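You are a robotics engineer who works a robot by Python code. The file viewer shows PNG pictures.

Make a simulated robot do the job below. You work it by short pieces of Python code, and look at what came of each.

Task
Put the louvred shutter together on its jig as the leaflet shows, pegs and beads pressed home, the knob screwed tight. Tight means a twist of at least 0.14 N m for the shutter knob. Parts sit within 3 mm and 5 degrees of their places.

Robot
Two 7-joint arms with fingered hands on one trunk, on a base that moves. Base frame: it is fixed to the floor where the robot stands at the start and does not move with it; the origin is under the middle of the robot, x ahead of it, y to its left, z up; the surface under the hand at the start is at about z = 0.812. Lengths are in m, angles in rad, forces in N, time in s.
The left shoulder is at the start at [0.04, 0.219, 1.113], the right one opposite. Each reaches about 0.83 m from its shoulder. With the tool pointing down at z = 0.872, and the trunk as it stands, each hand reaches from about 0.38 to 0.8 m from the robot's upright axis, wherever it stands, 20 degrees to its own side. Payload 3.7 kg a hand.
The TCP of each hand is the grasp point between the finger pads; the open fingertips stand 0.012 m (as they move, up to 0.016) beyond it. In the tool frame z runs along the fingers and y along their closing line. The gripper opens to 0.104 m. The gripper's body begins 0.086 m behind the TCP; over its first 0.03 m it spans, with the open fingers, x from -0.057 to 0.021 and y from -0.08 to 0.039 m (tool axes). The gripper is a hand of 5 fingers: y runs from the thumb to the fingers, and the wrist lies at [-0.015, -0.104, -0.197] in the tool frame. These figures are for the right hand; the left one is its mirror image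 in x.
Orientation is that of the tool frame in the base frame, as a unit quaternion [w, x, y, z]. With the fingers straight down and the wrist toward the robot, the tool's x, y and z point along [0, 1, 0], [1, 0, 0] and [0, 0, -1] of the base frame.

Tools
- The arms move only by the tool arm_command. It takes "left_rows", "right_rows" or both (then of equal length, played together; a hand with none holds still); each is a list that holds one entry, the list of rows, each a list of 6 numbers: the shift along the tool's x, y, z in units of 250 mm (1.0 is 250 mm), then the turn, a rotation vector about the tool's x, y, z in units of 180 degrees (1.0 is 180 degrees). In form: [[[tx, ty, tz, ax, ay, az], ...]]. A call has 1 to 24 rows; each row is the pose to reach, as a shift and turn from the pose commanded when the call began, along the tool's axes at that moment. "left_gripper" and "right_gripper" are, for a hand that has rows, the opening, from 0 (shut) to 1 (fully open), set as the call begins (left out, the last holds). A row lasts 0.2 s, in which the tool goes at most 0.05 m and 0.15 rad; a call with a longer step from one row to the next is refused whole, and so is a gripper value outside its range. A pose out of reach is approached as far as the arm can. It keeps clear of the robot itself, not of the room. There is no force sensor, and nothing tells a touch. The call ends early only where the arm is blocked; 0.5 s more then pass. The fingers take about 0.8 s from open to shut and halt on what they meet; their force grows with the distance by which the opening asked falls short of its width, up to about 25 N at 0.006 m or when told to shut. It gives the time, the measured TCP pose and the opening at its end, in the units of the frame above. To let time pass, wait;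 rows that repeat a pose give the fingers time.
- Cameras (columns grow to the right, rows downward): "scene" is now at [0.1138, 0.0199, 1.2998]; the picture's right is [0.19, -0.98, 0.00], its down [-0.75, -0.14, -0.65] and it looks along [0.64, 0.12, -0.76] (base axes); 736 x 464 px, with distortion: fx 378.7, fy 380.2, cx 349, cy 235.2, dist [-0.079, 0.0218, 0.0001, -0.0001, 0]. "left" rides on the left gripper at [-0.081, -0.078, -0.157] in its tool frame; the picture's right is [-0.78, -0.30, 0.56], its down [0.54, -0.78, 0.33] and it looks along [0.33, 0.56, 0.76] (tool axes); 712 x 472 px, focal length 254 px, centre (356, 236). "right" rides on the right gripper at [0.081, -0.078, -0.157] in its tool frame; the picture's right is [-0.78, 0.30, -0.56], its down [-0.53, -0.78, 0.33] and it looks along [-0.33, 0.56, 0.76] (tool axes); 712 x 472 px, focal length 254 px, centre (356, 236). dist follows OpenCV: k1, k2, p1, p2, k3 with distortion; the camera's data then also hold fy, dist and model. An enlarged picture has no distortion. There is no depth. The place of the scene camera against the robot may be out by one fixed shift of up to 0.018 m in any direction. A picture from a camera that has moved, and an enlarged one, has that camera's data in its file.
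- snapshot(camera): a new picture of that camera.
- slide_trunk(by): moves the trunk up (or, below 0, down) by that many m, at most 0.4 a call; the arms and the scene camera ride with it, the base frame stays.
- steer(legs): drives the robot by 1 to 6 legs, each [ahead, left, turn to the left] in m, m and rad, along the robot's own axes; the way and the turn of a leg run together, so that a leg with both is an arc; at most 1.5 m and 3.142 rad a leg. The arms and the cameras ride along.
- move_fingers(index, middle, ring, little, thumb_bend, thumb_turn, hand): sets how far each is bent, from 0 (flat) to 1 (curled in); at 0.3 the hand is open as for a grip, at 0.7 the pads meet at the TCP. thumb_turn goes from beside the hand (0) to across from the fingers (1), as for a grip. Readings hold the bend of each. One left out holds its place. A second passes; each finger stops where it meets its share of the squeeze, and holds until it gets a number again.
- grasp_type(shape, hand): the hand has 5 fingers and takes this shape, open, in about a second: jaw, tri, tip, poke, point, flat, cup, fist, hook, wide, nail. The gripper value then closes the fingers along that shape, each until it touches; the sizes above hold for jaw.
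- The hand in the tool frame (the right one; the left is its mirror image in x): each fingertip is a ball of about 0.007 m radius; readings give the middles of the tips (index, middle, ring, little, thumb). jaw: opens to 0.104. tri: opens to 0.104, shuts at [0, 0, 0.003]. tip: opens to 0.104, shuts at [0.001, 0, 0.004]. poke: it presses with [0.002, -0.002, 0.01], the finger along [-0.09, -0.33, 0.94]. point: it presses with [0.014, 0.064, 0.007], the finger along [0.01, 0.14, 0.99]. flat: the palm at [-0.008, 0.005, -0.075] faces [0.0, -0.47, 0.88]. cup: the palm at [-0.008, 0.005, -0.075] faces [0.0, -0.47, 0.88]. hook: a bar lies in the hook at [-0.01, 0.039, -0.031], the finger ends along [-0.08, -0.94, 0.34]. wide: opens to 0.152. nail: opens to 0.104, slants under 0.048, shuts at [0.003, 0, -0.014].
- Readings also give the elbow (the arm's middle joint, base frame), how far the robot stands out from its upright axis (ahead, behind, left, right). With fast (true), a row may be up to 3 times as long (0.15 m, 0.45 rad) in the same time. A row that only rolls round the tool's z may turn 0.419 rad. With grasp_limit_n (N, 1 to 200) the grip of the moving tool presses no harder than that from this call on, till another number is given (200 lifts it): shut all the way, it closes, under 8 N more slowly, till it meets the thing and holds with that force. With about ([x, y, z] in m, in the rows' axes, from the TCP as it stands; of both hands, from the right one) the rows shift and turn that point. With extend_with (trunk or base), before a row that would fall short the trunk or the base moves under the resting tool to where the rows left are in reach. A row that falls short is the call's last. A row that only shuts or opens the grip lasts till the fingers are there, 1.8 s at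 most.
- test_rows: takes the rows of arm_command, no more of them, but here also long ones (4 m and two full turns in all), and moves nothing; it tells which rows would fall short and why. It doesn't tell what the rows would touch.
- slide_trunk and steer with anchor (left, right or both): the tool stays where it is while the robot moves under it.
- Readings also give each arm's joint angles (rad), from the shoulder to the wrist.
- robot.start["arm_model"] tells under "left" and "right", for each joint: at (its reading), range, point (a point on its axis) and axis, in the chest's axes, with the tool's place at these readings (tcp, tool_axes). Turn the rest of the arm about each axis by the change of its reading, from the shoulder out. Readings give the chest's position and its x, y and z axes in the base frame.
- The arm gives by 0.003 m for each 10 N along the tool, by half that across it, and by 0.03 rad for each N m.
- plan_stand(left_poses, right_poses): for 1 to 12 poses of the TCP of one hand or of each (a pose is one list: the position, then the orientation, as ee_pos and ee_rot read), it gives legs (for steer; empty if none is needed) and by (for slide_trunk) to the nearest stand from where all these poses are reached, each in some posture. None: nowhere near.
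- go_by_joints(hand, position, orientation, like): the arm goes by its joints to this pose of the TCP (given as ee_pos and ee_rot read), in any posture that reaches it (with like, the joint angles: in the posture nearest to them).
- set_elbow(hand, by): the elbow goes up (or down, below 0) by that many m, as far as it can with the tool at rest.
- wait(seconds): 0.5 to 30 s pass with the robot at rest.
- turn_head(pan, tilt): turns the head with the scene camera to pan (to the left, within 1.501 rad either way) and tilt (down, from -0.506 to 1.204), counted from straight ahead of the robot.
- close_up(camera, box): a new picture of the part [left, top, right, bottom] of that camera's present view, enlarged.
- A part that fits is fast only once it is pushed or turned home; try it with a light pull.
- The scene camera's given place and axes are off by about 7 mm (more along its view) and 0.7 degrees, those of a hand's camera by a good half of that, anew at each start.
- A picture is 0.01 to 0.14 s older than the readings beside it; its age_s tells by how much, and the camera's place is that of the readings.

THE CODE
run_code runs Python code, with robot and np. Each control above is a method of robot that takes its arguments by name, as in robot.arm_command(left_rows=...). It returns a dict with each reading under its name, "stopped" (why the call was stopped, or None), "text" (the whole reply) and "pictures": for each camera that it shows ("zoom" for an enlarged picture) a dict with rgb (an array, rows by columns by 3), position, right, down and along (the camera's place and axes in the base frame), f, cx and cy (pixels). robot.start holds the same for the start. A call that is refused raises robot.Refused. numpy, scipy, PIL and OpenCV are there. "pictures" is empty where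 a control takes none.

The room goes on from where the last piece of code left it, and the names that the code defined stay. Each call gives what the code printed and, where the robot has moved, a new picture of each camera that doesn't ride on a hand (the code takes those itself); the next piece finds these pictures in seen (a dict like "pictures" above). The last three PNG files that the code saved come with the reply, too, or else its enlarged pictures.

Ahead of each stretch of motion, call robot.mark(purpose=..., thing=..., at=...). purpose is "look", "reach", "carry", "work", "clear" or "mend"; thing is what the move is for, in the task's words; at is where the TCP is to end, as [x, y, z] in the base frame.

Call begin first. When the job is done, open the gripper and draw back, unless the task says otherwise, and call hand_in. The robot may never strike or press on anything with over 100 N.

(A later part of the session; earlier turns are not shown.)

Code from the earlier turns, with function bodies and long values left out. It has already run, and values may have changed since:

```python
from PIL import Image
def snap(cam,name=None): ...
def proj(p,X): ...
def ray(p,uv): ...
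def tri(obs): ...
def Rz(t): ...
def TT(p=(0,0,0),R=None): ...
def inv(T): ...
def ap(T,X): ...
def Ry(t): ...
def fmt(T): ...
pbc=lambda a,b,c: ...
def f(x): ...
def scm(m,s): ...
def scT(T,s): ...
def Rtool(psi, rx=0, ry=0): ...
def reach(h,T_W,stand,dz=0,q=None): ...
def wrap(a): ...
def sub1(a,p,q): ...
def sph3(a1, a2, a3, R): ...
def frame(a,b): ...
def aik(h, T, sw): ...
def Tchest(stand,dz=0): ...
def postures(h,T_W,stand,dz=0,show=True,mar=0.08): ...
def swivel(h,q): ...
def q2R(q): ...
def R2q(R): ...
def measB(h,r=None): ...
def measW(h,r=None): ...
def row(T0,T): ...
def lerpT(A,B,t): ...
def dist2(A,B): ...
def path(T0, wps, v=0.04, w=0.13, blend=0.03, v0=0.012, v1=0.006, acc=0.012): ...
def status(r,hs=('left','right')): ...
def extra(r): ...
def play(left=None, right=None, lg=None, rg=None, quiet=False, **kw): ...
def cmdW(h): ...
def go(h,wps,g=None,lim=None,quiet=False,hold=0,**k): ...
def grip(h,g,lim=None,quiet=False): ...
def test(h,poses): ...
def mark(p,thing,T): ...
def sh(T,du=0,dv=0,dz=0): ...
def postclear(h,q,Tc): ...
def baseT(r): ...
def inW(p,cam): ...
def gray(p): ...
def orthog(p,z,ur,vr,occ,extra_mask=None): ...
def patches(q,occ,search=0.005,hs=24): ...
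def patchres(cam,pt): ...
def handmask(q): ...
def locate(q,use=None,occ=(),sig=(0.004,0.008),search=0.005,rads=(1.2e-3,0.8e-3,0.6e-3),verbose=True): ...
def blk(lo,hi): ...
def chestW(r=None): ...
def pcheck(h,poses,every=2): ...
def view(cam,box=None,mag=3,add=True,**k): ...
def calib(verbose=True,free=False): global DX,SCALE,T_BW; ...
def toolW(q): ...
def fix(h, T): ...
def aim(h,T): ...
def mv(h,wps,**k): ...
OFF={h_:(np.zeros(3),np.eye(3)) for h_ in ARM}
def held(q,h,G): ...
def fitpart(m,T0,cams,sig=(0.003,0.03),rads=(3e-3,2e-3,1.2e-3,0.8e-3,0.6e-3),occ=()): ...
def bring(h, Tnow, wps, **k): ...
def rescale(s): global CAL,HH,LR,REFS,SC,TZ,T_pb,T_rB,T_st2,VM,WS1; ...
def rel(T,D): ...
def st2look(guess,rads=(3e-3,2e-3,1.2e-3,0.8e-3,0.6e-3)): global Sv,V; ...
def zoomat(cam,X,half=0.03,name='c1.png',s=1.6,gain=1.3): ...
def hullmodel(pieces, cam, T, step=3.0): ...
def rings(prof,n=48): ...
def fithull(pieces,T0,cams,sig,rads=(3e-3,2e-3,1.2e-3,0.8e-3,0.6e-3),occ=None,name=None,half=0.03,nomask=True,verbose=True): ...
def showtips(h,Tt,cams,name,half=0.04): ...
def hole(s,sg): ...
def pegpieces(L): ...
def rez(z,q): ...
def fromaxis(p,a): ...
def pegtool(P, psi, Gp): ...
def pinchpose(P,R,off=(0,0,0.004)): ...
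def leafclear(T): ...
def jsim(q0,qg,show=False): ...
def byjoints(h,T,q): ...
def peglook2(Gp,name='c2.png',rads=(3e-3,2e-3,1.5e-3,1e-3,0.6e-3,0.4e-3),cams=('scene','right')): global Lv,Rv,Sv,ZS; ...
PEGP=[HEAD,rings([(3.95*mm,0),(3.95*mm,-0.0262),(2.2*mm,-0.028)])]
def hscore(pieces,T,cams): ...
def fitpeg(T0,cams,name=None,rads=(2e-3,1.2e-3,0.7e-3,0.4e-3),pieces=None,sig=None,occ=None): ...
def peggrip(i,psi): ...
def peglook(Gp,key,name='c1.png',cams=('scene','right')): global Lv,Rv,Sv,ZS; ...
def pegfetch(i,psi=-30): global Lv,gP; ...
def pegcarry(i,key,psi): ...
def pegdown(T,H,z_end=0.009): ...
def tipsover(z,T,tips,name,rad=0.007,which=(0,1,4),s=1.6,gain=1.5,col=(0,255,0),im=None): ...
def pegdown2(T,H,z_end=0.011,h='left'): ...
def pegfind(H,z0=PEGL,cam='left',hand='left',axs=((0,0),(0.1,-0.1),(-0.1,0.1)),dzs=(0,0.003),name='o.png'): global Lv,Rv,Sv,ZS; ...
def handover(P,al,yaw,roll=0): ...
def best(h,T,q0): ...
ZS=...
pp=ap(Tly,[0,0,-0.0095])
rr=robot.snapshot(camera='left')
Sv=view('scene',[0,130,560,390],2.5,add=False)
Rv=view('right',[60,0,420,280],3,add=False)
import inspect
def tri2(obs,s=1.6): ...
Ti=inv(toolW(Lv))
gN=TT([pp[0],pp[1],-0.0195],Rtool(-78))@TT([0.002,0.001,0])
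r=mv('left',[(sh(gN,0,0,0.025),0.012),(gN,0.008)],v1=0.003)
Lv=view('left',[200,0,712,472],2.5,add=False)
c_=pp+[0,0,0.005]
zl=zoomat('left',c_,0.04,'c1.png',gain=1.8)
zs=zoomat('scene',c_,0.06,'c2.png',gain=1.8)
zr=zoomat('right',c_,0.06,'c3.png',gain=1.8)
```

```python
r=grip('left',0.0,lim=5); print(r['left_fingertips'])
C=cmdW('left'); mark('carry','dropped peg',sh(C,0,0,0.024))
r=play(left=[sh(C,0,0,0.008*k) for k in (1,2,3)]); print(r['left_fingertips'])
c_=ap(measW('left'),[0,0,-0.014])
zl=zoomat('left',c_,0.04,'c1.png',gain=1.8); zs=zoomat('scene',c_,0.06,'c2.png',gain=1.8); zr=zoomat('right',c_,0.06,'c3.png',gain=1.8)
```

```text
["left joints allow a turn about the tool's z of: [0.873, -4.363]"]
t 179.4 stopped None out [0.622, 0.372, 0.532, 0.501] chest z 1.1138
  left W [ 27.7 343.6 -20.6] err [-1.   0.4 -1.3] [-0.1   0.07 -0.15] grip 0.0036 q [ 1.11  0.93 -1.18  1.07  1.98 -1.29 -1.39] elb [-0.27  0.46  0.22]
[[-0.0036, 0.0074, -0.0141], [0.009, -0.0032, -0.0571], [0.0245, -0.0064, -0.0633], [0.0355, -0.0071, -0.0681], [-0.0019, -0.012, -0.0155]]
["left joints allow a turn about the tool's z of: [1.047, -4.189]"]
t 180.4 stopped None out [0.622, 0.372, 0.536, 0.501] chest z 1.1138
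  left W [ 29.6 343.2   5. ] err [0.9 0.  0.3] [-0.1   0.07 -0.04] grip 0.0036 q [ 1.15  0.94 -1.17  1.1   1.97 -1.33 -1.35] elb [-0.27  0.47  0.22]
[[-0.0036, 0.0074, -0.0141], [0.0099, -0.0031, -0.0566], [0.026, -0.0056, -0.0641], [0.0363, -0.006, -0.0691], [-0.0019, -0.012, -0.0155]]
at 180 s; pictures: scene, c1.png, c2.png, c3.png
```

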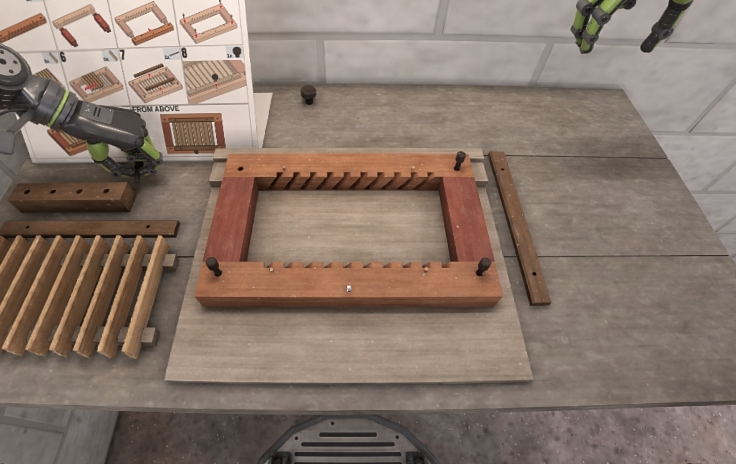

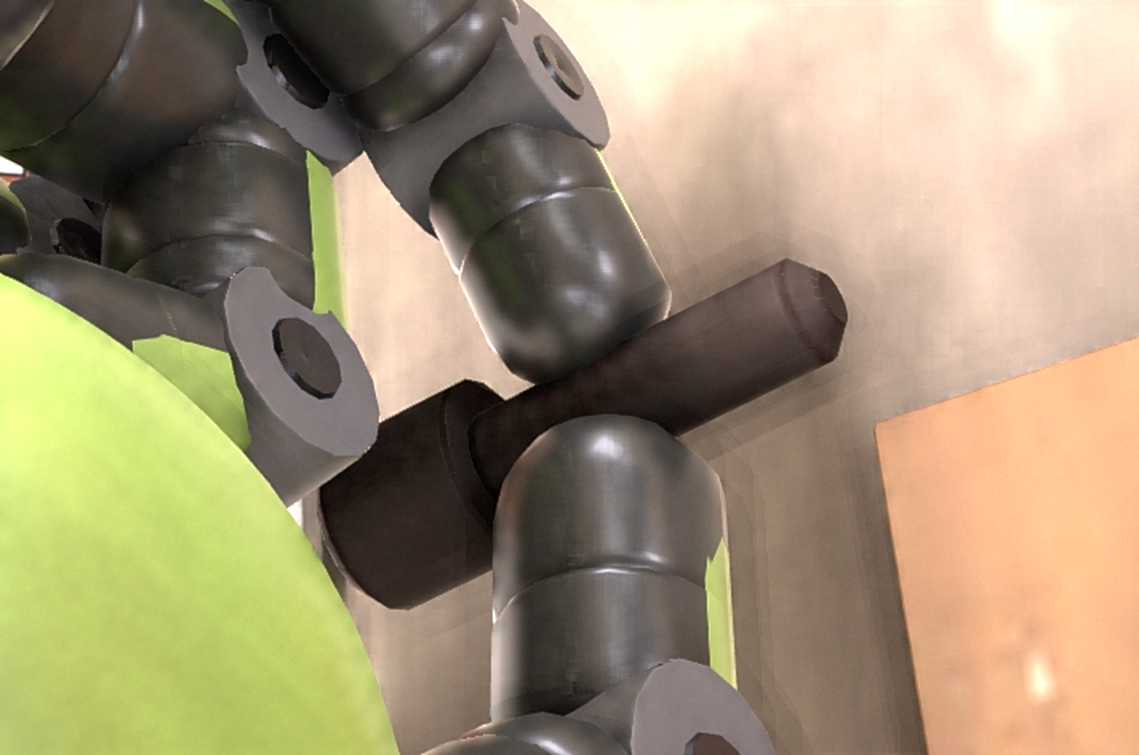

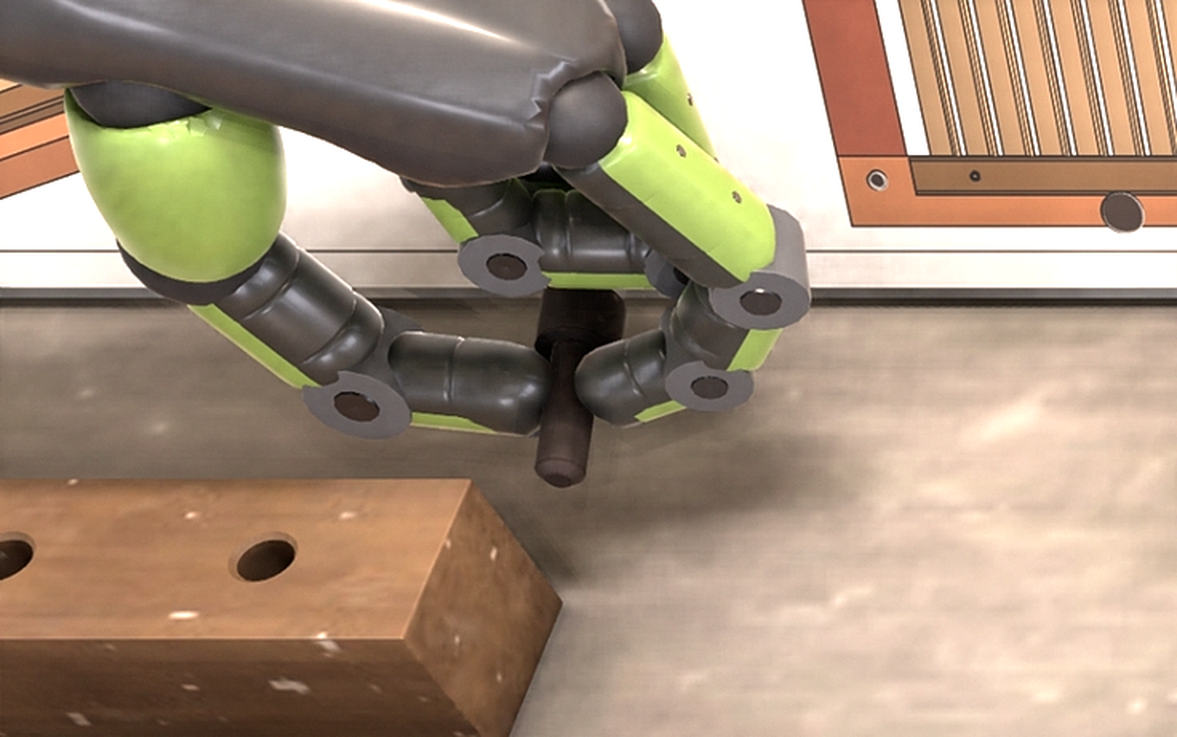

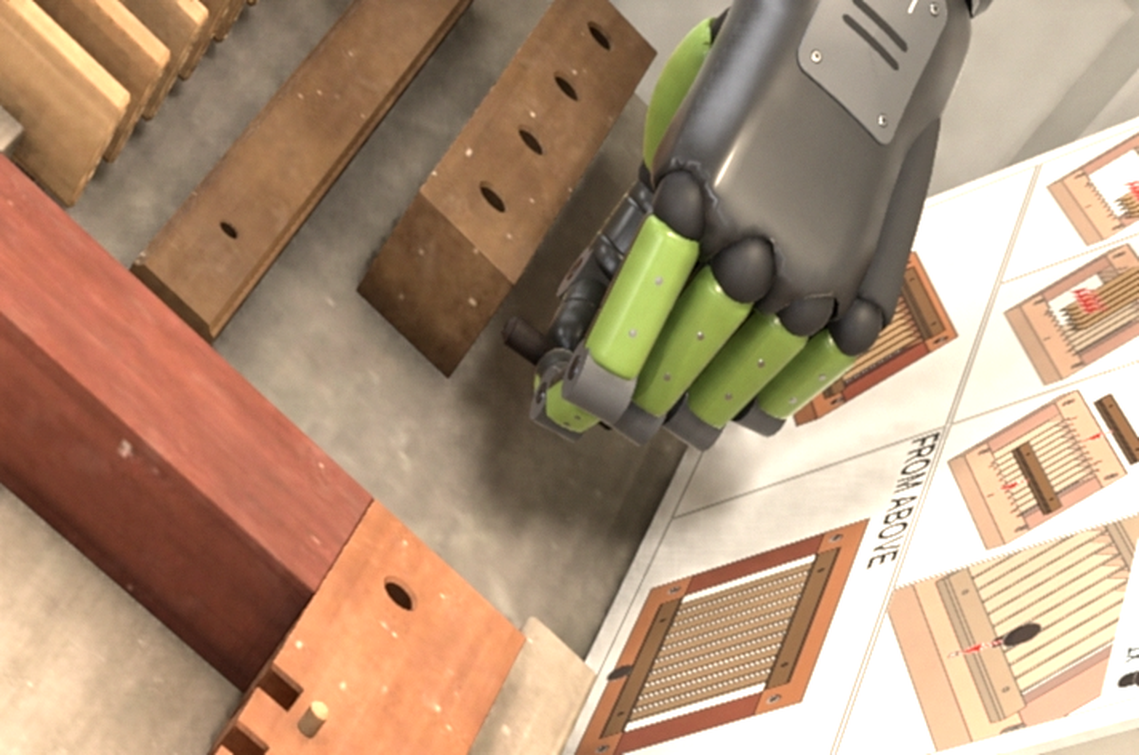

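```python
def peginhand(h,G0,name='o.png',others=('scene','right'),tilts=(0,)):
    global Lv,Sv,Rv,ZS
    V={}
    V['left']=Lv=view('left',[200,0,712,472],2.2,add=False,verbose=False); V['scene']=Sv=view('scene',[0,130,560,390],2.5,add=False,verbose=False); V['right']=Rv=view('right',[60,0,420,280],3,add=False,verbose=False)
    Tt=toolW(V[h]); c_=ap(Tt@G0,[0,0,-0.007]); ZS=[rez(zoomat(c,c_,0.04,None),V[c]) for c in (h,)+tuple(others)]
    cs=[fitpeg(Tt@G0@TT([0,0,-0.01])@TT([0,0,0],Ry(np.radians(t)))@TT([0,0,0.01]),ZS,None,rads=(3e-3,2e-3,1.2e-3,0.7e-3)) for t in tilts]
    T=max(cs,key=lambda T:hscore(PEGP,T,ZS)); T=fitpeg(T,ZS,name,rads=(0.7e-3,)); G=inv(Tt)@T
    print('shoulder in hand',(G[:3,3]*1000).round(1),'axis',G[:3,2].round(3)); return T,G,Tt
G0=TT([0.008,-0.002,-0.012],Ry(np.pi/2))
Tp,G,Tt=peginhand('left',G0,tilts=(0,-12,12))
```

```text
fit 172/235(0.41) 69/81(0.31) 35/41(0.42) sd [0.07 0.04 0.05 2.08 3.89 0.1 ]
 fit 95/161(0.99) 47/65(0.62) 26/37(0.66) sd [0.11 0.07 0.12 4.14 5.38 0.1 ]
 fit 178/239(0.59) 32/52(0.91) 15/22(0.78) sd [0.11 0.06 0.06 4.37 8.66 0.1 ]
 fit 172/233(0.40) 67/80(0.29) 35/41(0.42) sd [0.07 0.04 0.05 2.08 3.89 0.1 ]
shoulder in hand [  6.8  -3.2 -14.7] axis [ 0.995  0.044 -0.084]
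at 180 s; pictures: o.png
```

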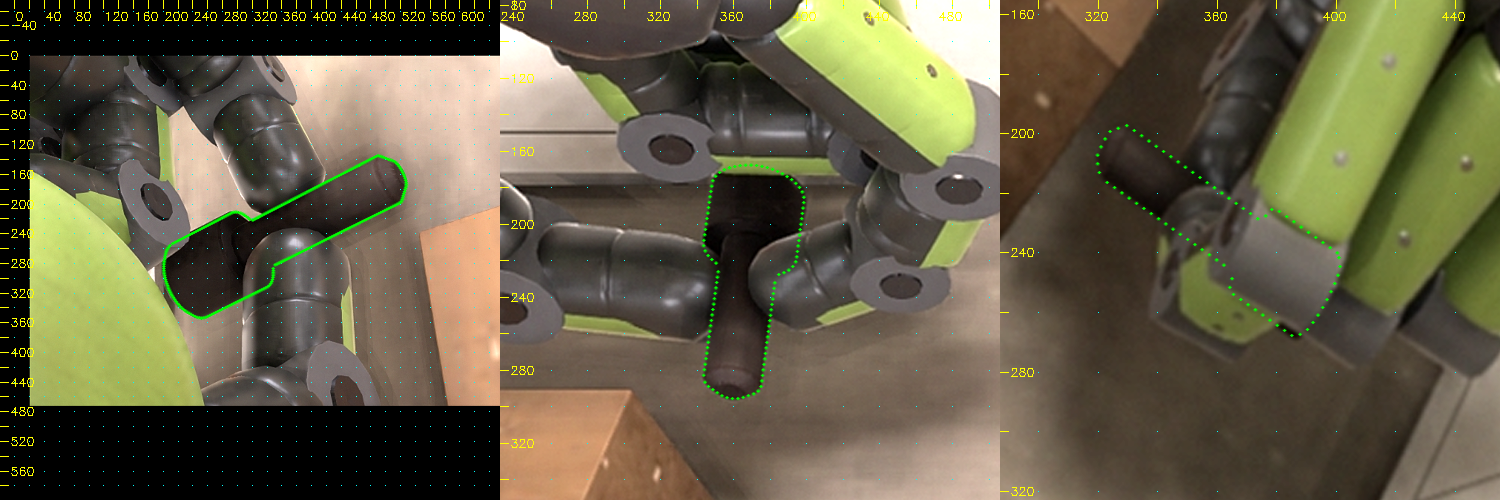

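```python
zl_,zs_,zr_=rez(zl,Lv),rez(zs,Sv),rez(zr,Rv); Ti=inv(Tt)
for n,obs in {'mid dip face':[(zs_,(505,265)),(zl_,(307,357))],'mid pip face':[(zs_,(688,268)),(zl_,(297,70))],'index dip face':[(zs_,(709,387)),(zl_,(559,66))],'thumb joint':[(zs_,(356,406)),(zl_,(712,765))],'index pip':[(zs_,(760,301)),(zr_,(572,372))]}.items():
    X,e=tri2(obs); print(n,(ap(Ti,X)*1000).round(1),e)
print({k:v for k,v in r.items() if 'left' in k})
```

```text
mid dip face [  3.   -2.7 -40.7] [np.float64(0.9), np.float64(2.3)]
mid pip face [  4.1  24.4 -32.8] [np.float64(2.5), np.float64(5.9)]
index dip face [ -8.9  22.2 -17.2] [np.float64(0.2), np.float64(0.5)]
thumb joint [ -8.1 -34.1 -24.7] [np.float64(1.5), np.float64(4.4)]
index pip [ -9.6  38.8 -34.9] [np.float64(3.6), np.float64(2.2)]
{'left_ee_pos': [0.5784, 0.3631, 0.8178], 'left_ee_rot': [0.003, 0.975, 0.221, -0.002], 'left_grip_width': 0.0036, 'left_shape': 'nail', 'left_bend': [0.76, 0.99, 1.0, 1.0, 0.5, 1.0], 'left_fingertips': [[-0.0036, 0.0074, -0.0141], [0.0099, -0.0031, -0.0566], [0.026, -0.0056, -0.0641], [0.0363, -0.006, -0.0691], [-0.0019, -0.012, -0.0155]], 'left_joint angles': [1.15, 0.942, -1.169, 1.1, 1.967, -1.328, -1.346], 'left_elbow': [0.2565, 0.4101, 1.0378], "left joints allow a turn about the tool's z of": [1.047, -4.189], 'trunk travel left (down, up)': [-0.35, 0.121]}
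at 180 s; pictures: none, as the robot has not moved
```

```python
GL=G.copy()
def rightfor(Tpeg,TL,roll=-8,tilt=3,back=0.0):
    # right tri pose on the head of a peg that the left hand holds
    a=Tpeg[:3,2]; z=-a; y=-TL[:3,1]; y=y-z*(y@z); y/=np.linalg.norm(y); R=np.c_[np.cross(y,z),y,z]
    R=R@Rz(np.radians(roll))@Ry(np.radians(tilt))
    return TT(ap(Tpeg,[0,0,0.0065]),R)@TT([0,-0.001,-0.0052-back])
TL,_=handover([-0.06,0.10,0.125],60,-20)
for roll in (-8,8):
  for tilt in (-3,3):
    TR=rightfor(TL@GL,TL,roll,tilt); Q=inv(TL)@TR; print(roll,tilt,'thumb',(ap(Q,[0,-0.02,0.003])*1000).round(1),'behind',(ap(Q,[0,0,-0.05])*1000).round(1))
```

```text
-8 -3 thumb [ 14.7  18.  -12.5] behind [ 67.8   0.9 -22.6]
-8 3 thumb [ 14.8  18.  -12.3] behind [ 68.3   0.1 -16.9]
8 -3 thumb [ 14.2  18.  -18.4] behind [ 67.8   0.1 -22.9]
8 3 thumb [ 14.3  18.  -18.1] behind [ 68.3   0.9 -17.2]
at 180 s; pictures: none, as the robot has not moved
```

```python
OFF['left']=(np.zeros(3),np.eye(3)); OFF['right']=(np.zeros(3),np.eye(3))
TRh=rightfor(TL@GL,TL,-8,3,0.045); C=cmdW('left'); CR=cmdW('right')
pL=path(C,[(sh(C,-0.008,0,0.05),0.015),sh(TT(C[:3,3],lerpT(C,TL,0.2)[:3,:3]),-0.03,-0.04,0.115),TL],v=0.03,w=0.11)
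pR=path(CR,[sh(TRh,0.01,-0.10,0.03),TRh],v=0.04)
print(len(pL),len(pR)); pcheck('left',pL,3); pcheck('right',pR,2)
print(test('left',pL[:24])); print(test('right',pR+[rightfor(TL@GL,TL,-8,3,0.0)]))
for T in pL[::2]: print((ap(T,[-0.081,-0.078,-0.157])).round(3),end=' ')
```

```text
16 14
0 [0.027 0.343 0.015] D 0.538 e 0.0001 sw 80 [ 1.16  0.96 -1.17  1.12  1.97 -1.34 -1.33] sw 20..120 elbow v max 0.470
3 [0.015 0.333 0.071] D 0.509 e 0.0000 sw 78 [ 1.22  1.04 -1.14  1.3   1.97 -1.35 -1.24] sw 30..120 elbow v max 0.487
6 [-0.008  0.279  0.12 ] D 0.435 e 0.0000 sw 79 [ 1.2   1.18 -1.07  1.69  1.96 -1.15 -1.22] sw 20..150 elbow v max 0.509
9 [-0.028  0.211  0.122] D 0.365 e 0.0000 sw 81 [ 1.1   1.24 -1.07  1.99  1.85 -0.85 -1.28] sw 10..140 elbow v max 0.516
12 [-0.047  0.144  0.124] D 0.312 e 0.0000 sw 83 [ 1.02  1.22 -1.11  2.21  1.58 -0.58 -1.28] sw 0..140 elbow v max 0.513
15 [-0.06   0.1    0.125] D 0.289 e 0.0000 sw 82 [ 0.97  1.16 -1.14  2.29  1.29 -0.46 -1.22] sw -10..140 elbow v max 0.506
0 [ 0.056 -0.33   0.22 ] D 0.585 e 0.0000 sw 83 [ 1.77  0.72 -1.52  0.73  2.2  -1.76 -1.41] sw 50..120 post min 0.143
2 [ 0.04  -0.273  0.22 ] D 0.562 e 0.0000 sw 84 [ 1.75  0.74 -1.51  0.94  2.25 -1.67 -1.18] sw 50..120 post min 0.140
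4 [ 0.019 -0.196  0.219] D 0.538 e 0.0000 sw 85 [ 1.73  0.71 -1.51  1.12  2.3  -1.55 -0.92] sw 40..110 post min 0.145
6 [-0.002 -0.119  0.219] D 0.520 e 0.0000 sw 87 [ 1.72  0.64 -1.51  1.24  2.35 -1.43 -0.7 ] sw 30..110 post min 0.158
8 [-0.024 -0.042  0.218] D 0.510 e 0.0000 sw 88 [ 1.7   0.54 -1.52  1.3   2.38 -1.3  -0.51] sw 30..110 post min 0.173
10 [-0.038  0.034  0.206] D 0.509 e 0.0000 sw 90 [ 1.68  0.4  -1.54  1.31  2.38 -1.16 -0.4 ] sw 20..110 post min 0.192
12 [-0.043  0.086  0.191] D 0.516 e 0.0000 sw 91 [ 1.66  0.28 -1.56  1.26  2.35 -1.09 -0.36] sw 10..150 post min 0.205
13 [-0.044  0.094  0.188] D 0.518 e 0.0001 sw 91 [ 1.66  0.26 -1.57  1.25  2.35 -1.08 -0.36] sw 0..150 post min 0.207
every row is in reach
left fingertips at the last pose, as now bent (base frame): [[0.534, 0.1, 0.941], [0.505, 0.113, 0.974], [0.507, 0.116, 0.991], [0.509, 0.116, 1.004], [0.535, 0.119, 0.944]]
every row is in reach
right fingertips at the last pose, as now bent (base frame): [[0.536, 0.149, 0.966], [0.551, 0.149, 0.958], [0.593, 0.097, 0.998], [0.606, 0.095, 0.997], [0.544, 0.066, 0.955]]
[-0.068  0.404  0.172] [-0.074  0.403  0.203] [-0.103  0.387  0.238] [-0.137  0.359  0.24 ] [-0.162  0.327  0.215] [-0.181  0.296  0.188] [-0.194  0.265  0.16 ] [-0.199  0.238  0.137]
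at 180 s; pictures: scene
```

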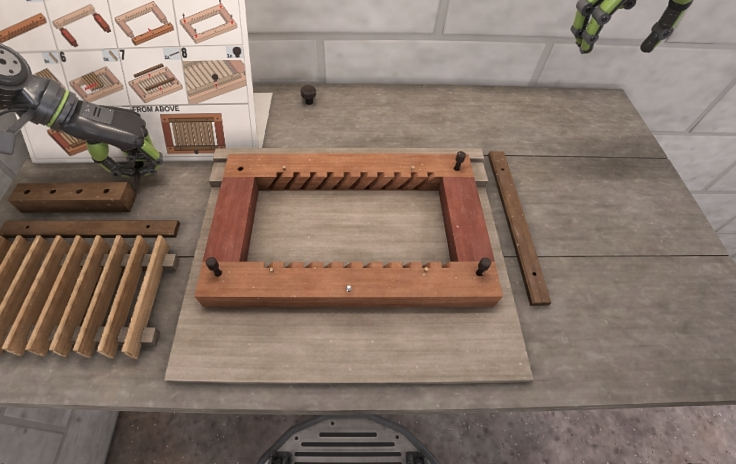

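```python
pR=path(CR,[sh(TRh,0.01,-0.10,0.03),TRh],v=0.03); print(len(pR))
mark('mend','dropped peg',TL)
r=play(left=pL,right=pR,rg=0.26); print(r['left_fingertips'],r['right_fingertips'])
for c,n in (('left','l.png'),('right','r.png')):
    p=snap(c); Image.fromarray((p['rgb']*1.4).clip(0,255).astype(np.uint8)).resize((1424,944)).save(n)
z=zoomat('scene',TL[:3,3],0.09,'c2.png',gain=1.6)
```

```text
17
["left joints allow a turn about the tool's z of: [3.665, -1.745]", "right joints allow a turn about the tool's z of: [2.094, -0.873]"]
t 184.4 stopped None out [0.586, 0.373, 0.573, 0.348] chest z 1.1139
  left W [-60.5 100.8 124.4] err [-0.5  0.8 -0.6] [ 0.05  0.28 -0.07] grip 0.0036 q [ 1.    1.16 -1.17  2.29  1.28 -0.46 -1.2 ] elb [-0.33  0.5   0.23]
  right W [-43.8  95.3 188.3] err [0.1 1.1 0.1] [ 0.   -0.01  0.12] grip 0.0282 q [ 1.66  0.27 -1.56  1.26  2.34 -1.08 -0.36] elb [-0.15 -0.28  0.33]
[[-0.0047, 0.0062, -0.0136], [0.0099, -0.0031, -0.0566], [0.0252, -0.0049, -0.0637], [0.0363, -0.006, -0.0691], [-0.0039, -0.0116, -0.0152]] [[0.0084, 0.0209, 0.0048], [-0.0094, 0.0213, 0.0045], [-0.0252, -0.0065, -0.0543], [-0.0355, -0.0087, -0.0621], [-0.0001, -0.021, 0.0021]]
at 184 s; pictures: scene, l.png, r.png, c2.png
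```

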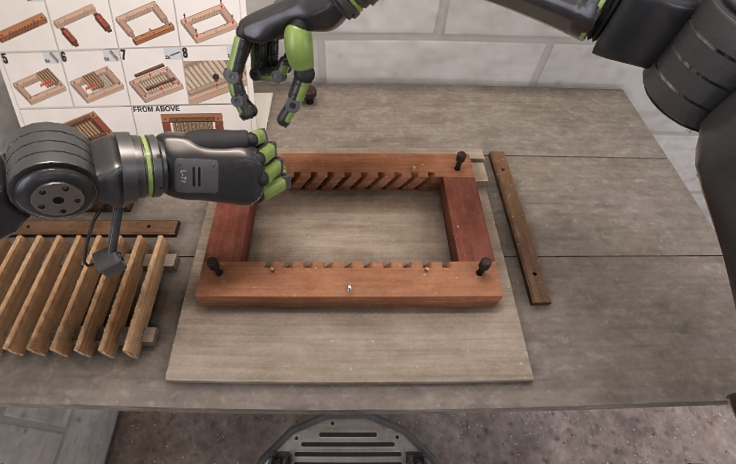

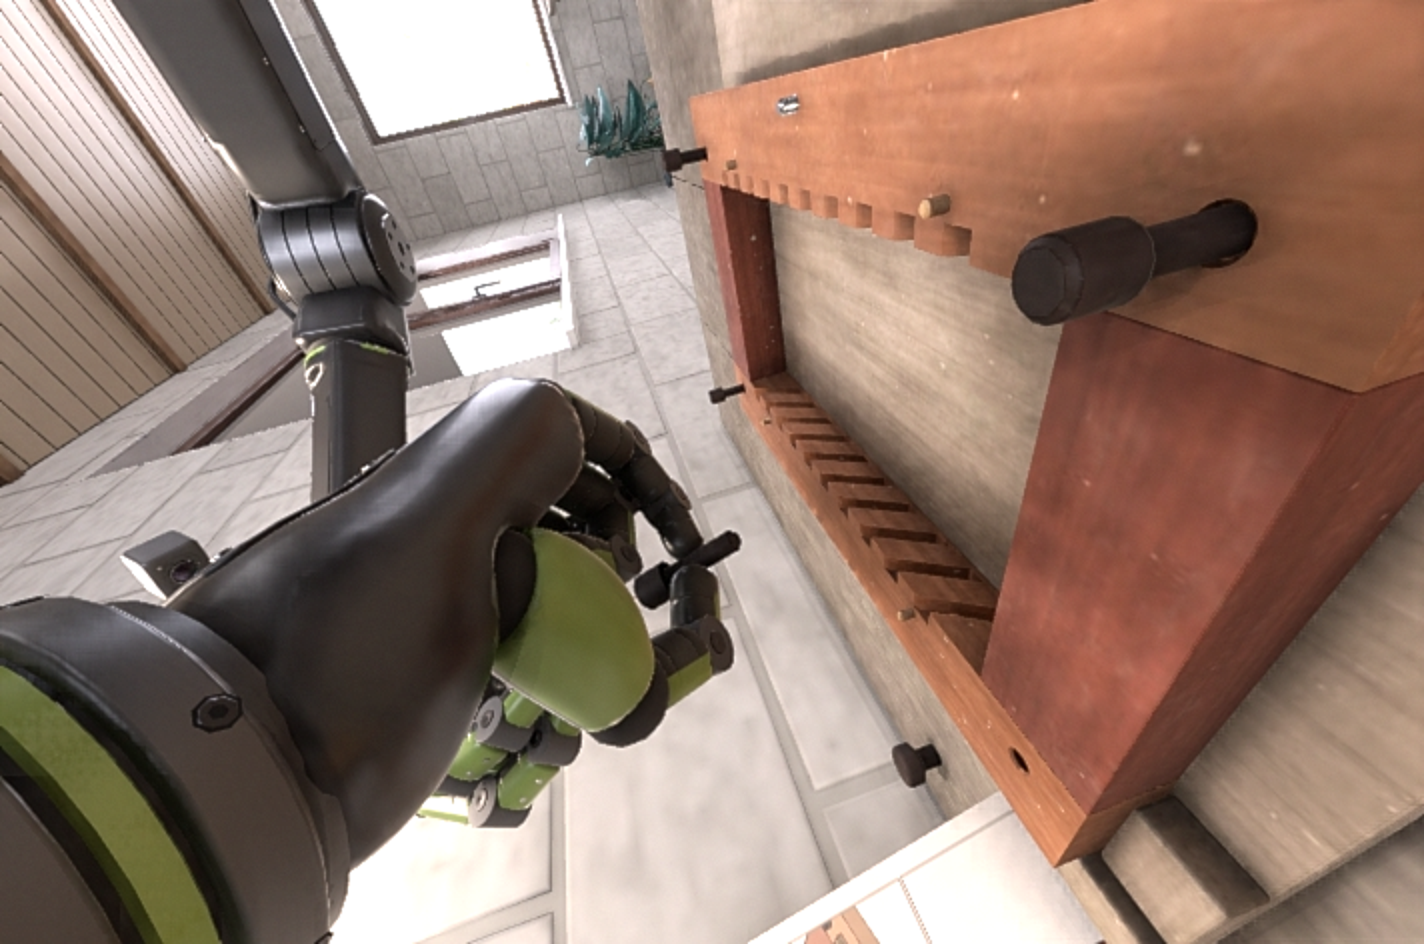

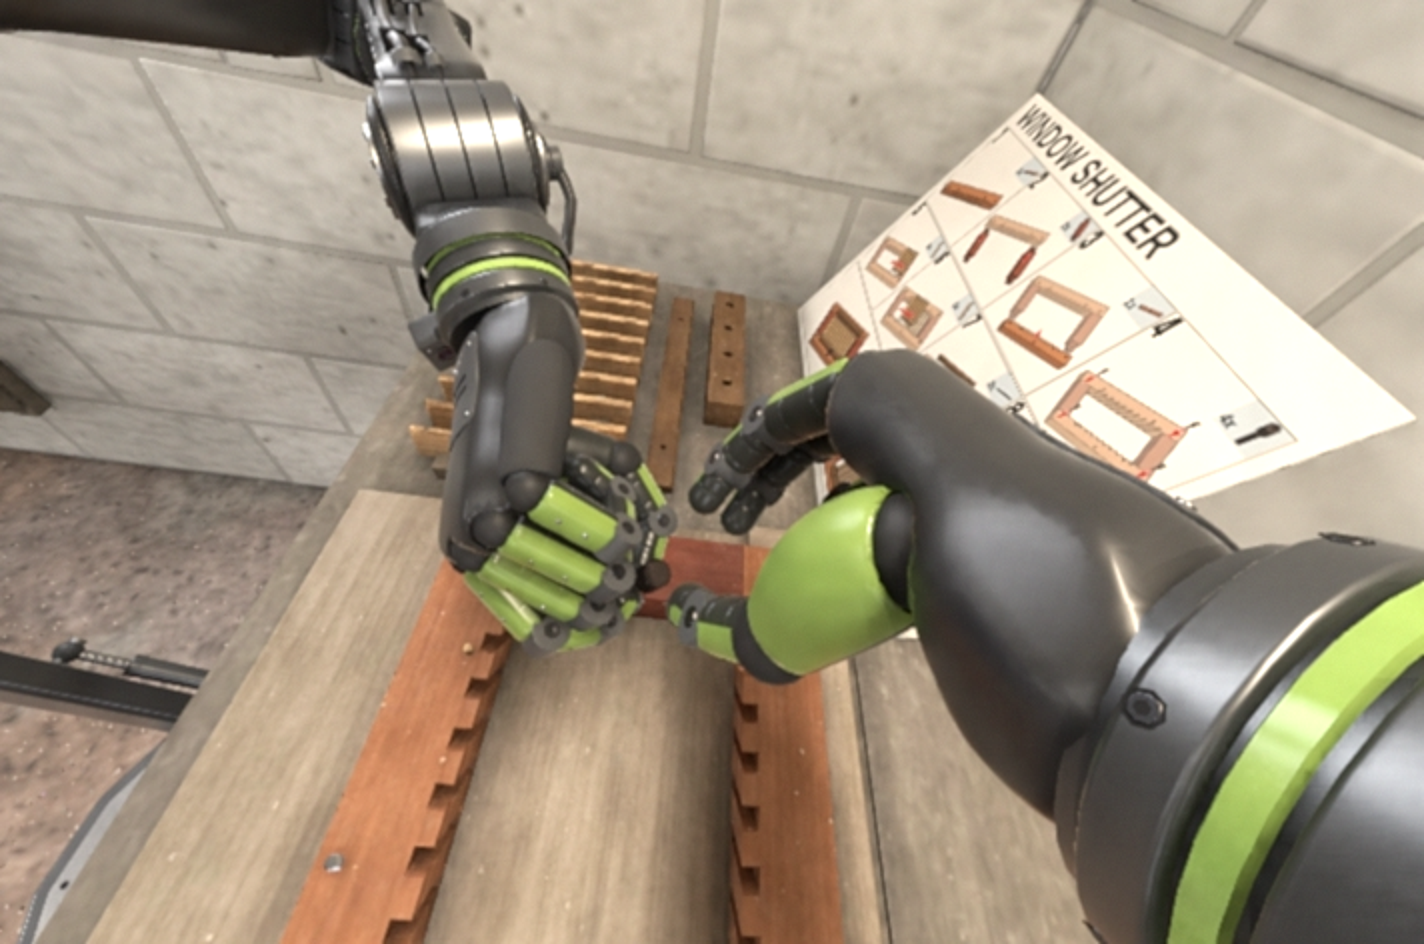

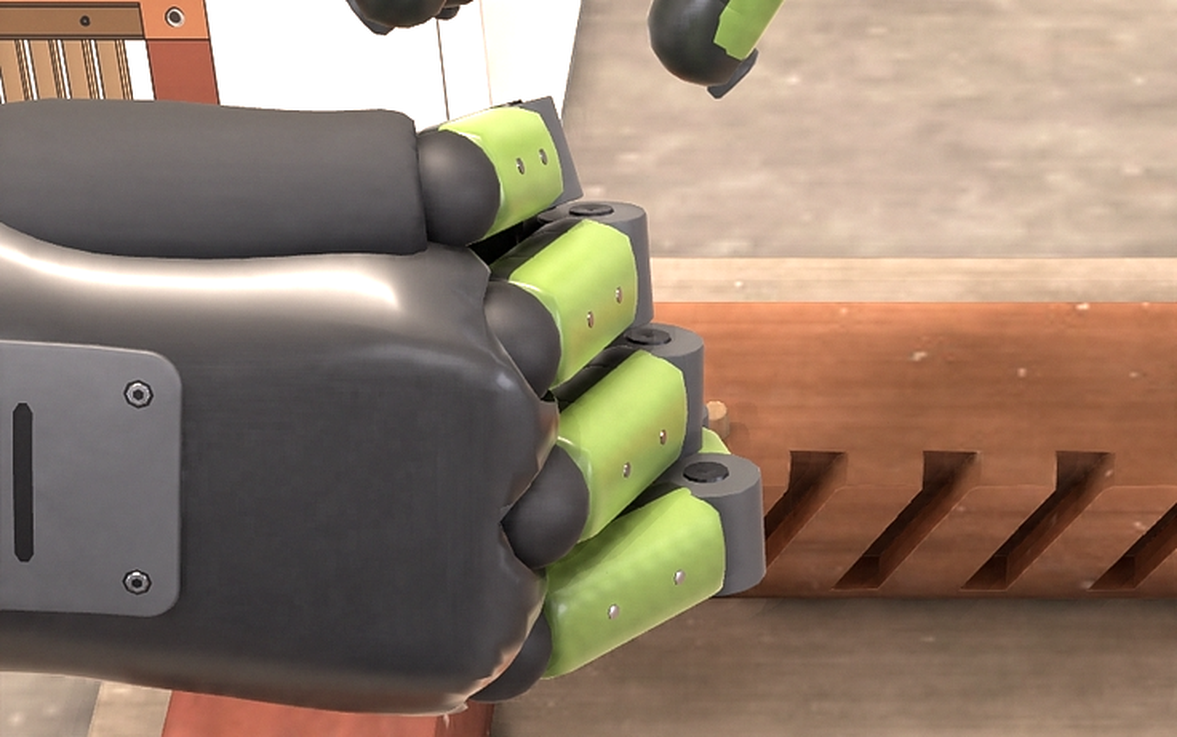

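```python
Lv=view('left',[330,0,712,472],2.2,add=False); Rv=view('right',[0,230,520,472],2.2,add=False)
TtL,TtR=toolW(Lv),toolW(Rv); print(rel(TtL,cmdW('left')),rel(TtR,cmdW('right')))
c_=ap(TtL@GL,[0,0,-0.005]); zl=rez(zoomat('left',c_,0.04,'c1.png',gain=1.8),Lv); zr=rez(zoomat('right',c_,0.04,'c3.png',gain=1.8),Rv)
cs=[fitpeg(TtL@GL@TT([dx,0,dz]),[zl,zr],None,rads=(3e-3,2e-3,1.2e-3,0.7e-3),occ=[]) for dx,dz in ((0,0),(0,-0.002),(0.001,0),(-0.001,-0.001))]
Tp=max(cs,key=lambda T:hscore(PEGP,T,[zl,zr])); Tp=fitpeg(Tp,[zl,zr],'o.png',rads=(0.7e-3,),occ=[]); G=inv(TtL)@Tp; print((G[:3,3]*1000).round(1),G[:3,2].round(3)); GR=inv(TtR)@Tp; print((GR[:3,3]*1000).round(1),GR[:3,2].round(3))
```

```text
left patches 125 (0.44) edges 1219/1414 (0.56 px) shiftW [-1.51 -0.37 -1.18] [-0.09 -0.01 -0.05] vs patch only [ 0.2 -0.1  0.3  0.1 -0.4  0.2] sd [0.07 0.05 0.04 0.13 0.19 0.12]
  right patches 106 (0.29) edges 531/616 (0.43 px) shiftW [-0.02  1.28  0.28] [ 0.05 -0.06  0.02] vs patch only [-0.1  0.   0.   0.   0.1 -0. ] sd [0.17 0.27 0.16 0.78 0.42 0.27]
off mm [ 0.01  1.02 -1.56] deg [-0.09  0.21 -0.02] off mm [-1.21  1.7   0.16] deg [ 0.05 -0.08  0.05]
 fit 180/250(0.63) 65/93(0.41) sd [0.04 0.04 0.05 2.98 5.   0.1 ]
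 fit 166/251(0.61) 59/98(0.82) sd [0.05 0.04 0.06 3.04 5.56 0.1 ]
 fit 170/242(0.55) 67/96(0.49) sd [0.05 0.04 0.05 3.07 5.45 0.1 ]
 fit 182/251(0.60) 63/96(0.81) sd [0.05 0.04 0.05 3.17 5.47 0.1 ]
 fit 190/243(0.56) 75/97(0.51) sd [0.05 0.04 0.05 2.84 4.76 0.1 ]
[  6.6  -4.  -14.5] [ 0.998 -0.021 -0.064]
[-2.6  1.3 57.7] [ 0.019  0.064 -0.998]
at 184 s; pictures: c1.png, c3.png, o.png
```

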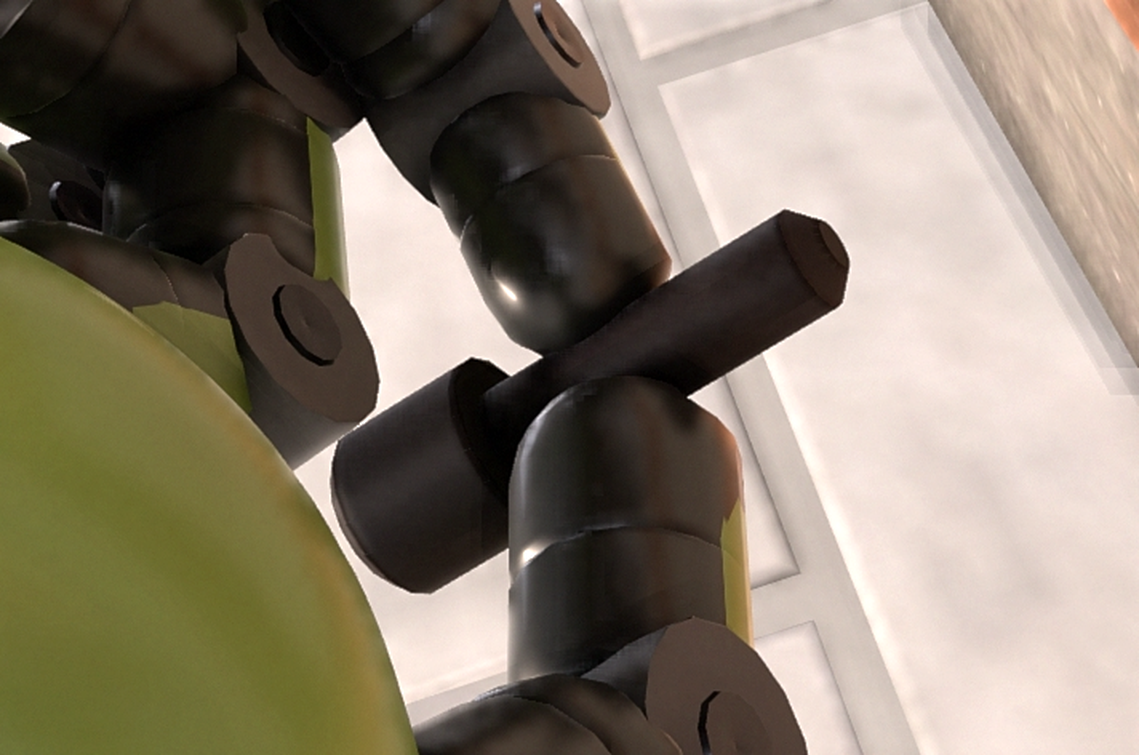

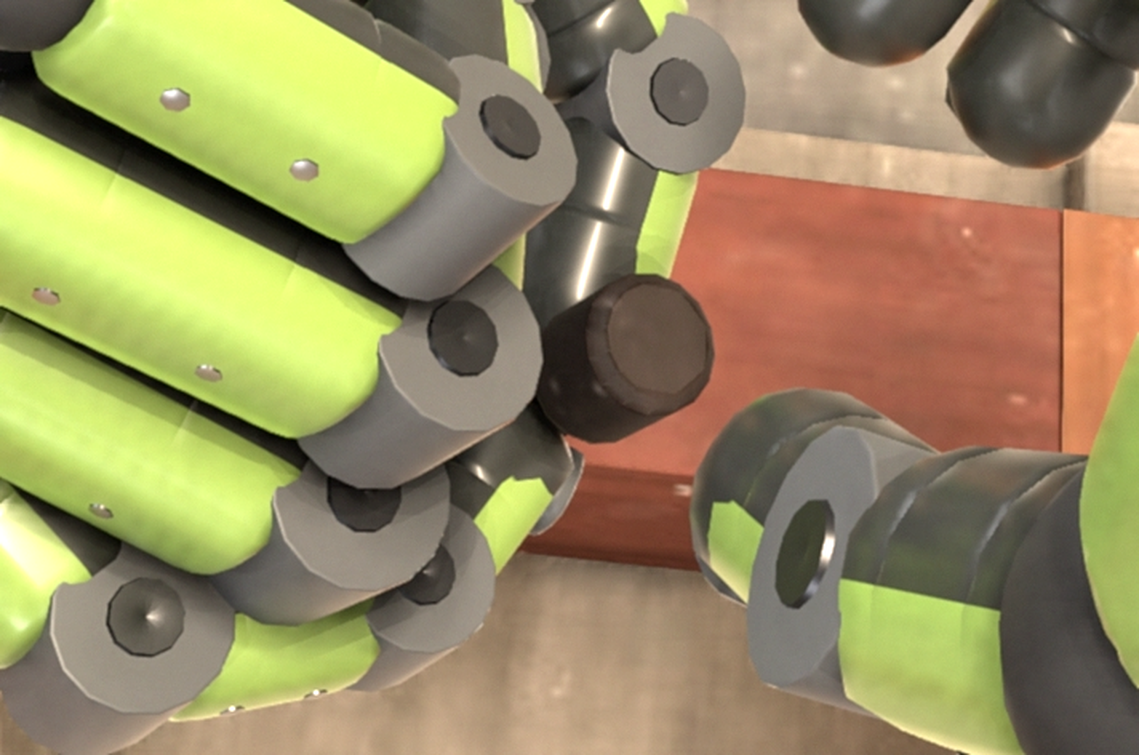

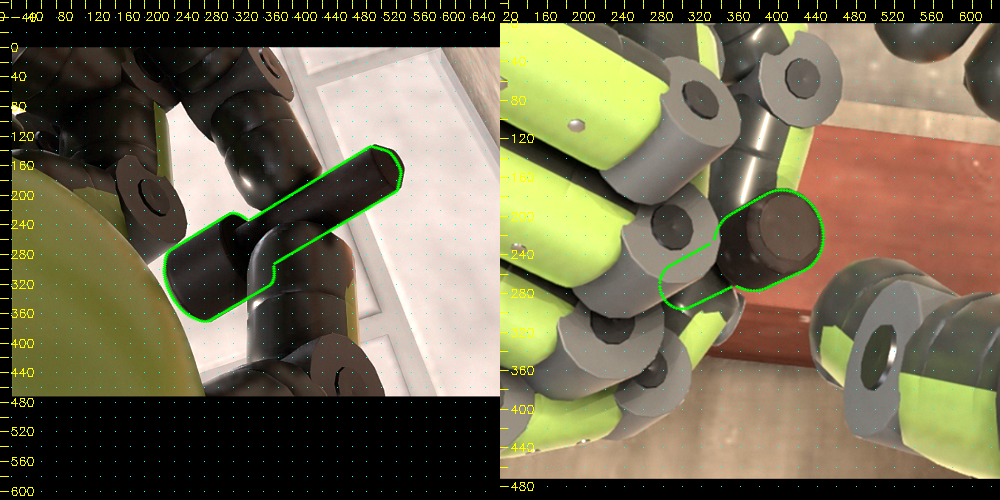

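```python
zr2=rez(zoomat('right',ap(TtR,[0,0,0.003]),0.04,None),Rv)
im=tipsover(zr2,TtR,r['right_fingertips'],'c3.png',gain=1.8)
Sv=view('scene',[300,130,560,390],2.5,add=False)
zs2=rez(zoomat('scene',ap(TtR,[0,0,0.003]),0.05,None),Sv); im=tipsover(zs2,TtR,r['right_fingertips'],'c2.png',gain=1.6)
```

```text
scene patches 227 (0.27) edges 1059/1153 (0.28 px) shiftW [0.22 0.07 0.09] [-0.    0.01  0.  ] vs patch only [ 0.  0. -0.  0. -0.  0.] sd [0.12 0.11 0.07 0.19 0.2  0.09]
at 184 s; pictures: c3.png, c2.png
```

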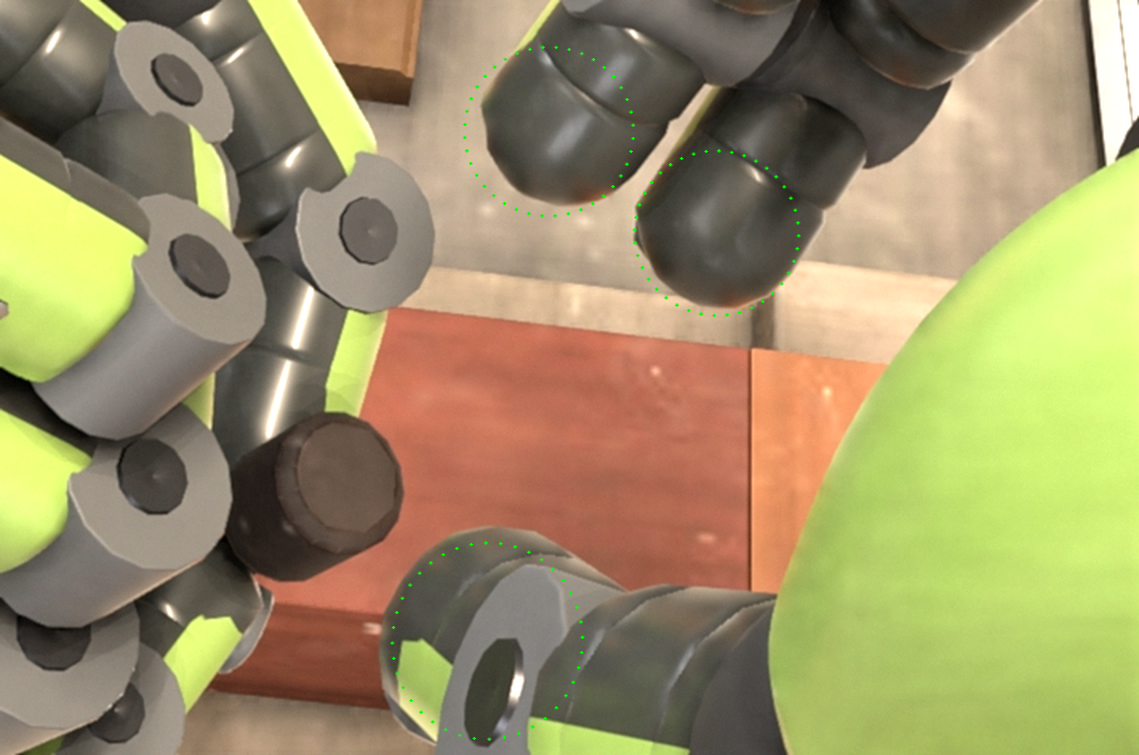

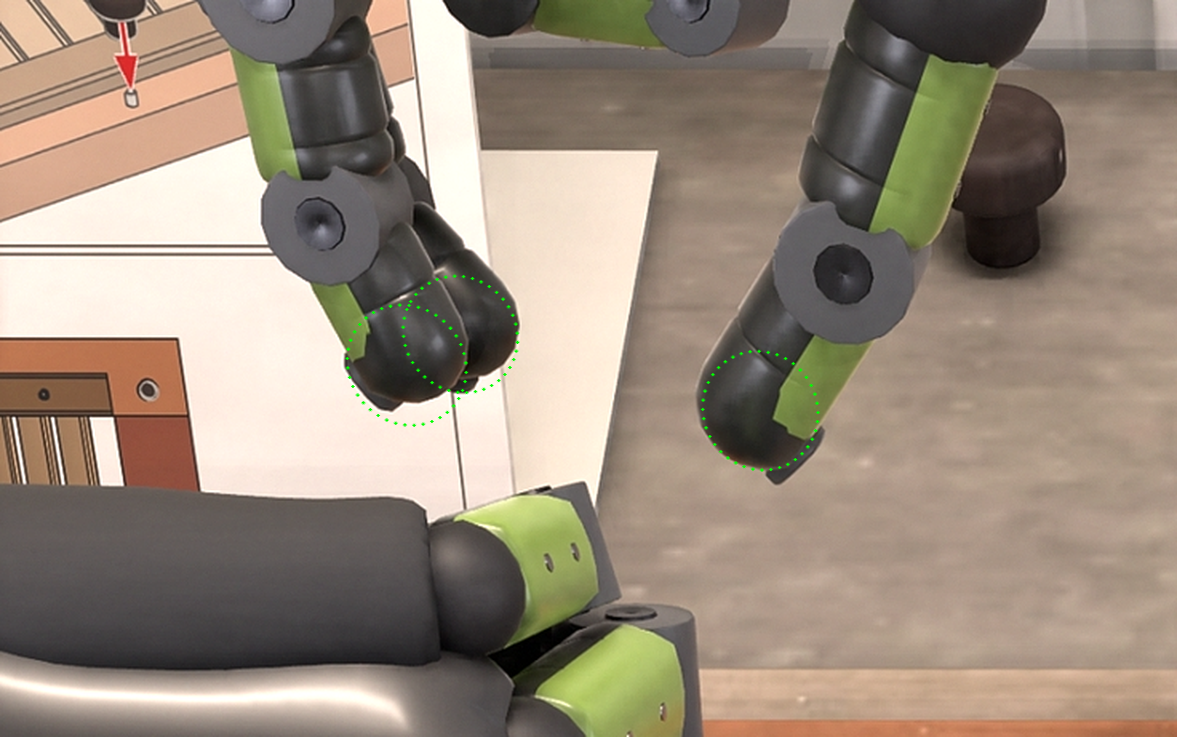

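```python
fix('right',TtR); TRg=rightfor(Tp,TtL,-8,2,0.0)@TT([0,0.0005,0]); print(fmt(inv(TtR)@TRg))
mark('reach','dropped peg',TRg)
r=mv('right',[(TRg@TT([0,0,-0.018]),0.012),(TRg,0.006)],v1=0.004); print(r['right_fingertips'],r['left_fingertips'])
Lv=view('left',[330,0,712,472],2.2,add=False); Rv=view('right',[0,230,520,472],2.2,add=False)
TtL,TtR=toolW(Lv),toolW(Rv); print(rel(TtR,TRg))
c_=ap(TtL@G,[0,0,0.003]); zl=rez(zoomat('left',c_,0.04,'c1.png',gain=2.2),Lv); zr=rez(zoomat('right',c_,0.04,'c3.png',gain=1.8),Rv)
Tp=fitpeg(TtL@G,[zl,zr],'o.png',rads=(2e-3,1.2e-3,0.7e-3),occ=[]); G=inv(TtL)@Tp; print((G[:3,3]*1000).round(1),G[:3,2].round(3)); GR=inv(TtR)@Tp; print((GR[:3,3]*1000).round(1),GR[:3,2].round(3))
```

```text
offset [ 1.2 -1.7 -0.2] [-0.05  0.08 -0.05]
mm [-2.51  1.5  45.97] deg [3.65 0.91 0.34]
["right joints allow a turn about the tool's z of: [1.92, -0.873]"]
t 186.0 stopped None out [0.578, 0.375, 0.573, 0.337] chest z 1.109
  right W [-60.8 104.2 147.6] err [ 0.2 -0.   1. ] [0.02 0.33 0.01] grip 0.0282 q [ 1.63  0.23 -1.62  1.28  2.34 -1.05 -0.35] elb [-0.15 -0.27  0.32]
[[0.0084, 0.0209, 0.0048], [-0.0094, 0.0213, 0.0045], [-0.0252, -0.0065, -0.0543], [-0.0355, -0.0087, -0.0621], [-0.0001, -0.021, 0.0021]] [[-0.0047, 0.0062, -0.0136], [0.0099, -0.0031, -0.0566], [0.0252, -0.0049, -0.0637], [0.0363, -0.006, -0.0691], [-0.0039, -0.0116, -0.0152]]
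  left patches 106 (0.38) edges 1265/1414 (0.42 px) shiftW [ 0.34 -0.42 -2.84] [0.05 0.03 0.04] vs patch only [ 0.  -0.2  0.3 -0.1 -0.   0.6] sd [0.08 0.06 0.04 0.18 0.22 0.16]
  right patches 94 (0.31) edges 451/502 (0.44 px) shiftW [-1.    0.77  0.07] [ 0.02 -0.   -0.06] vs patch only [ 0.   0.   0.1  0.  -0.1  0.1] sd [0.27 0.24 0.21 0.81 0.77 0.46]
off mm [-0.16 -0.74 -0.1 ] deg [-0.11  0.27 -0.07]
 fit 172/234(0.57) 77/118(0.59) sd [0.04 0.03 0.04 2.39 3.69 0.1 ]
[  6.6  -4.1 -14.5] [ 0.998 -0.029 -0.06 ]
[ 0.4  0.9 11.9] [ 0.04   0.005 -0.999]
at 186 s; pictures: scene, c1.png, c3.png, o.png
```

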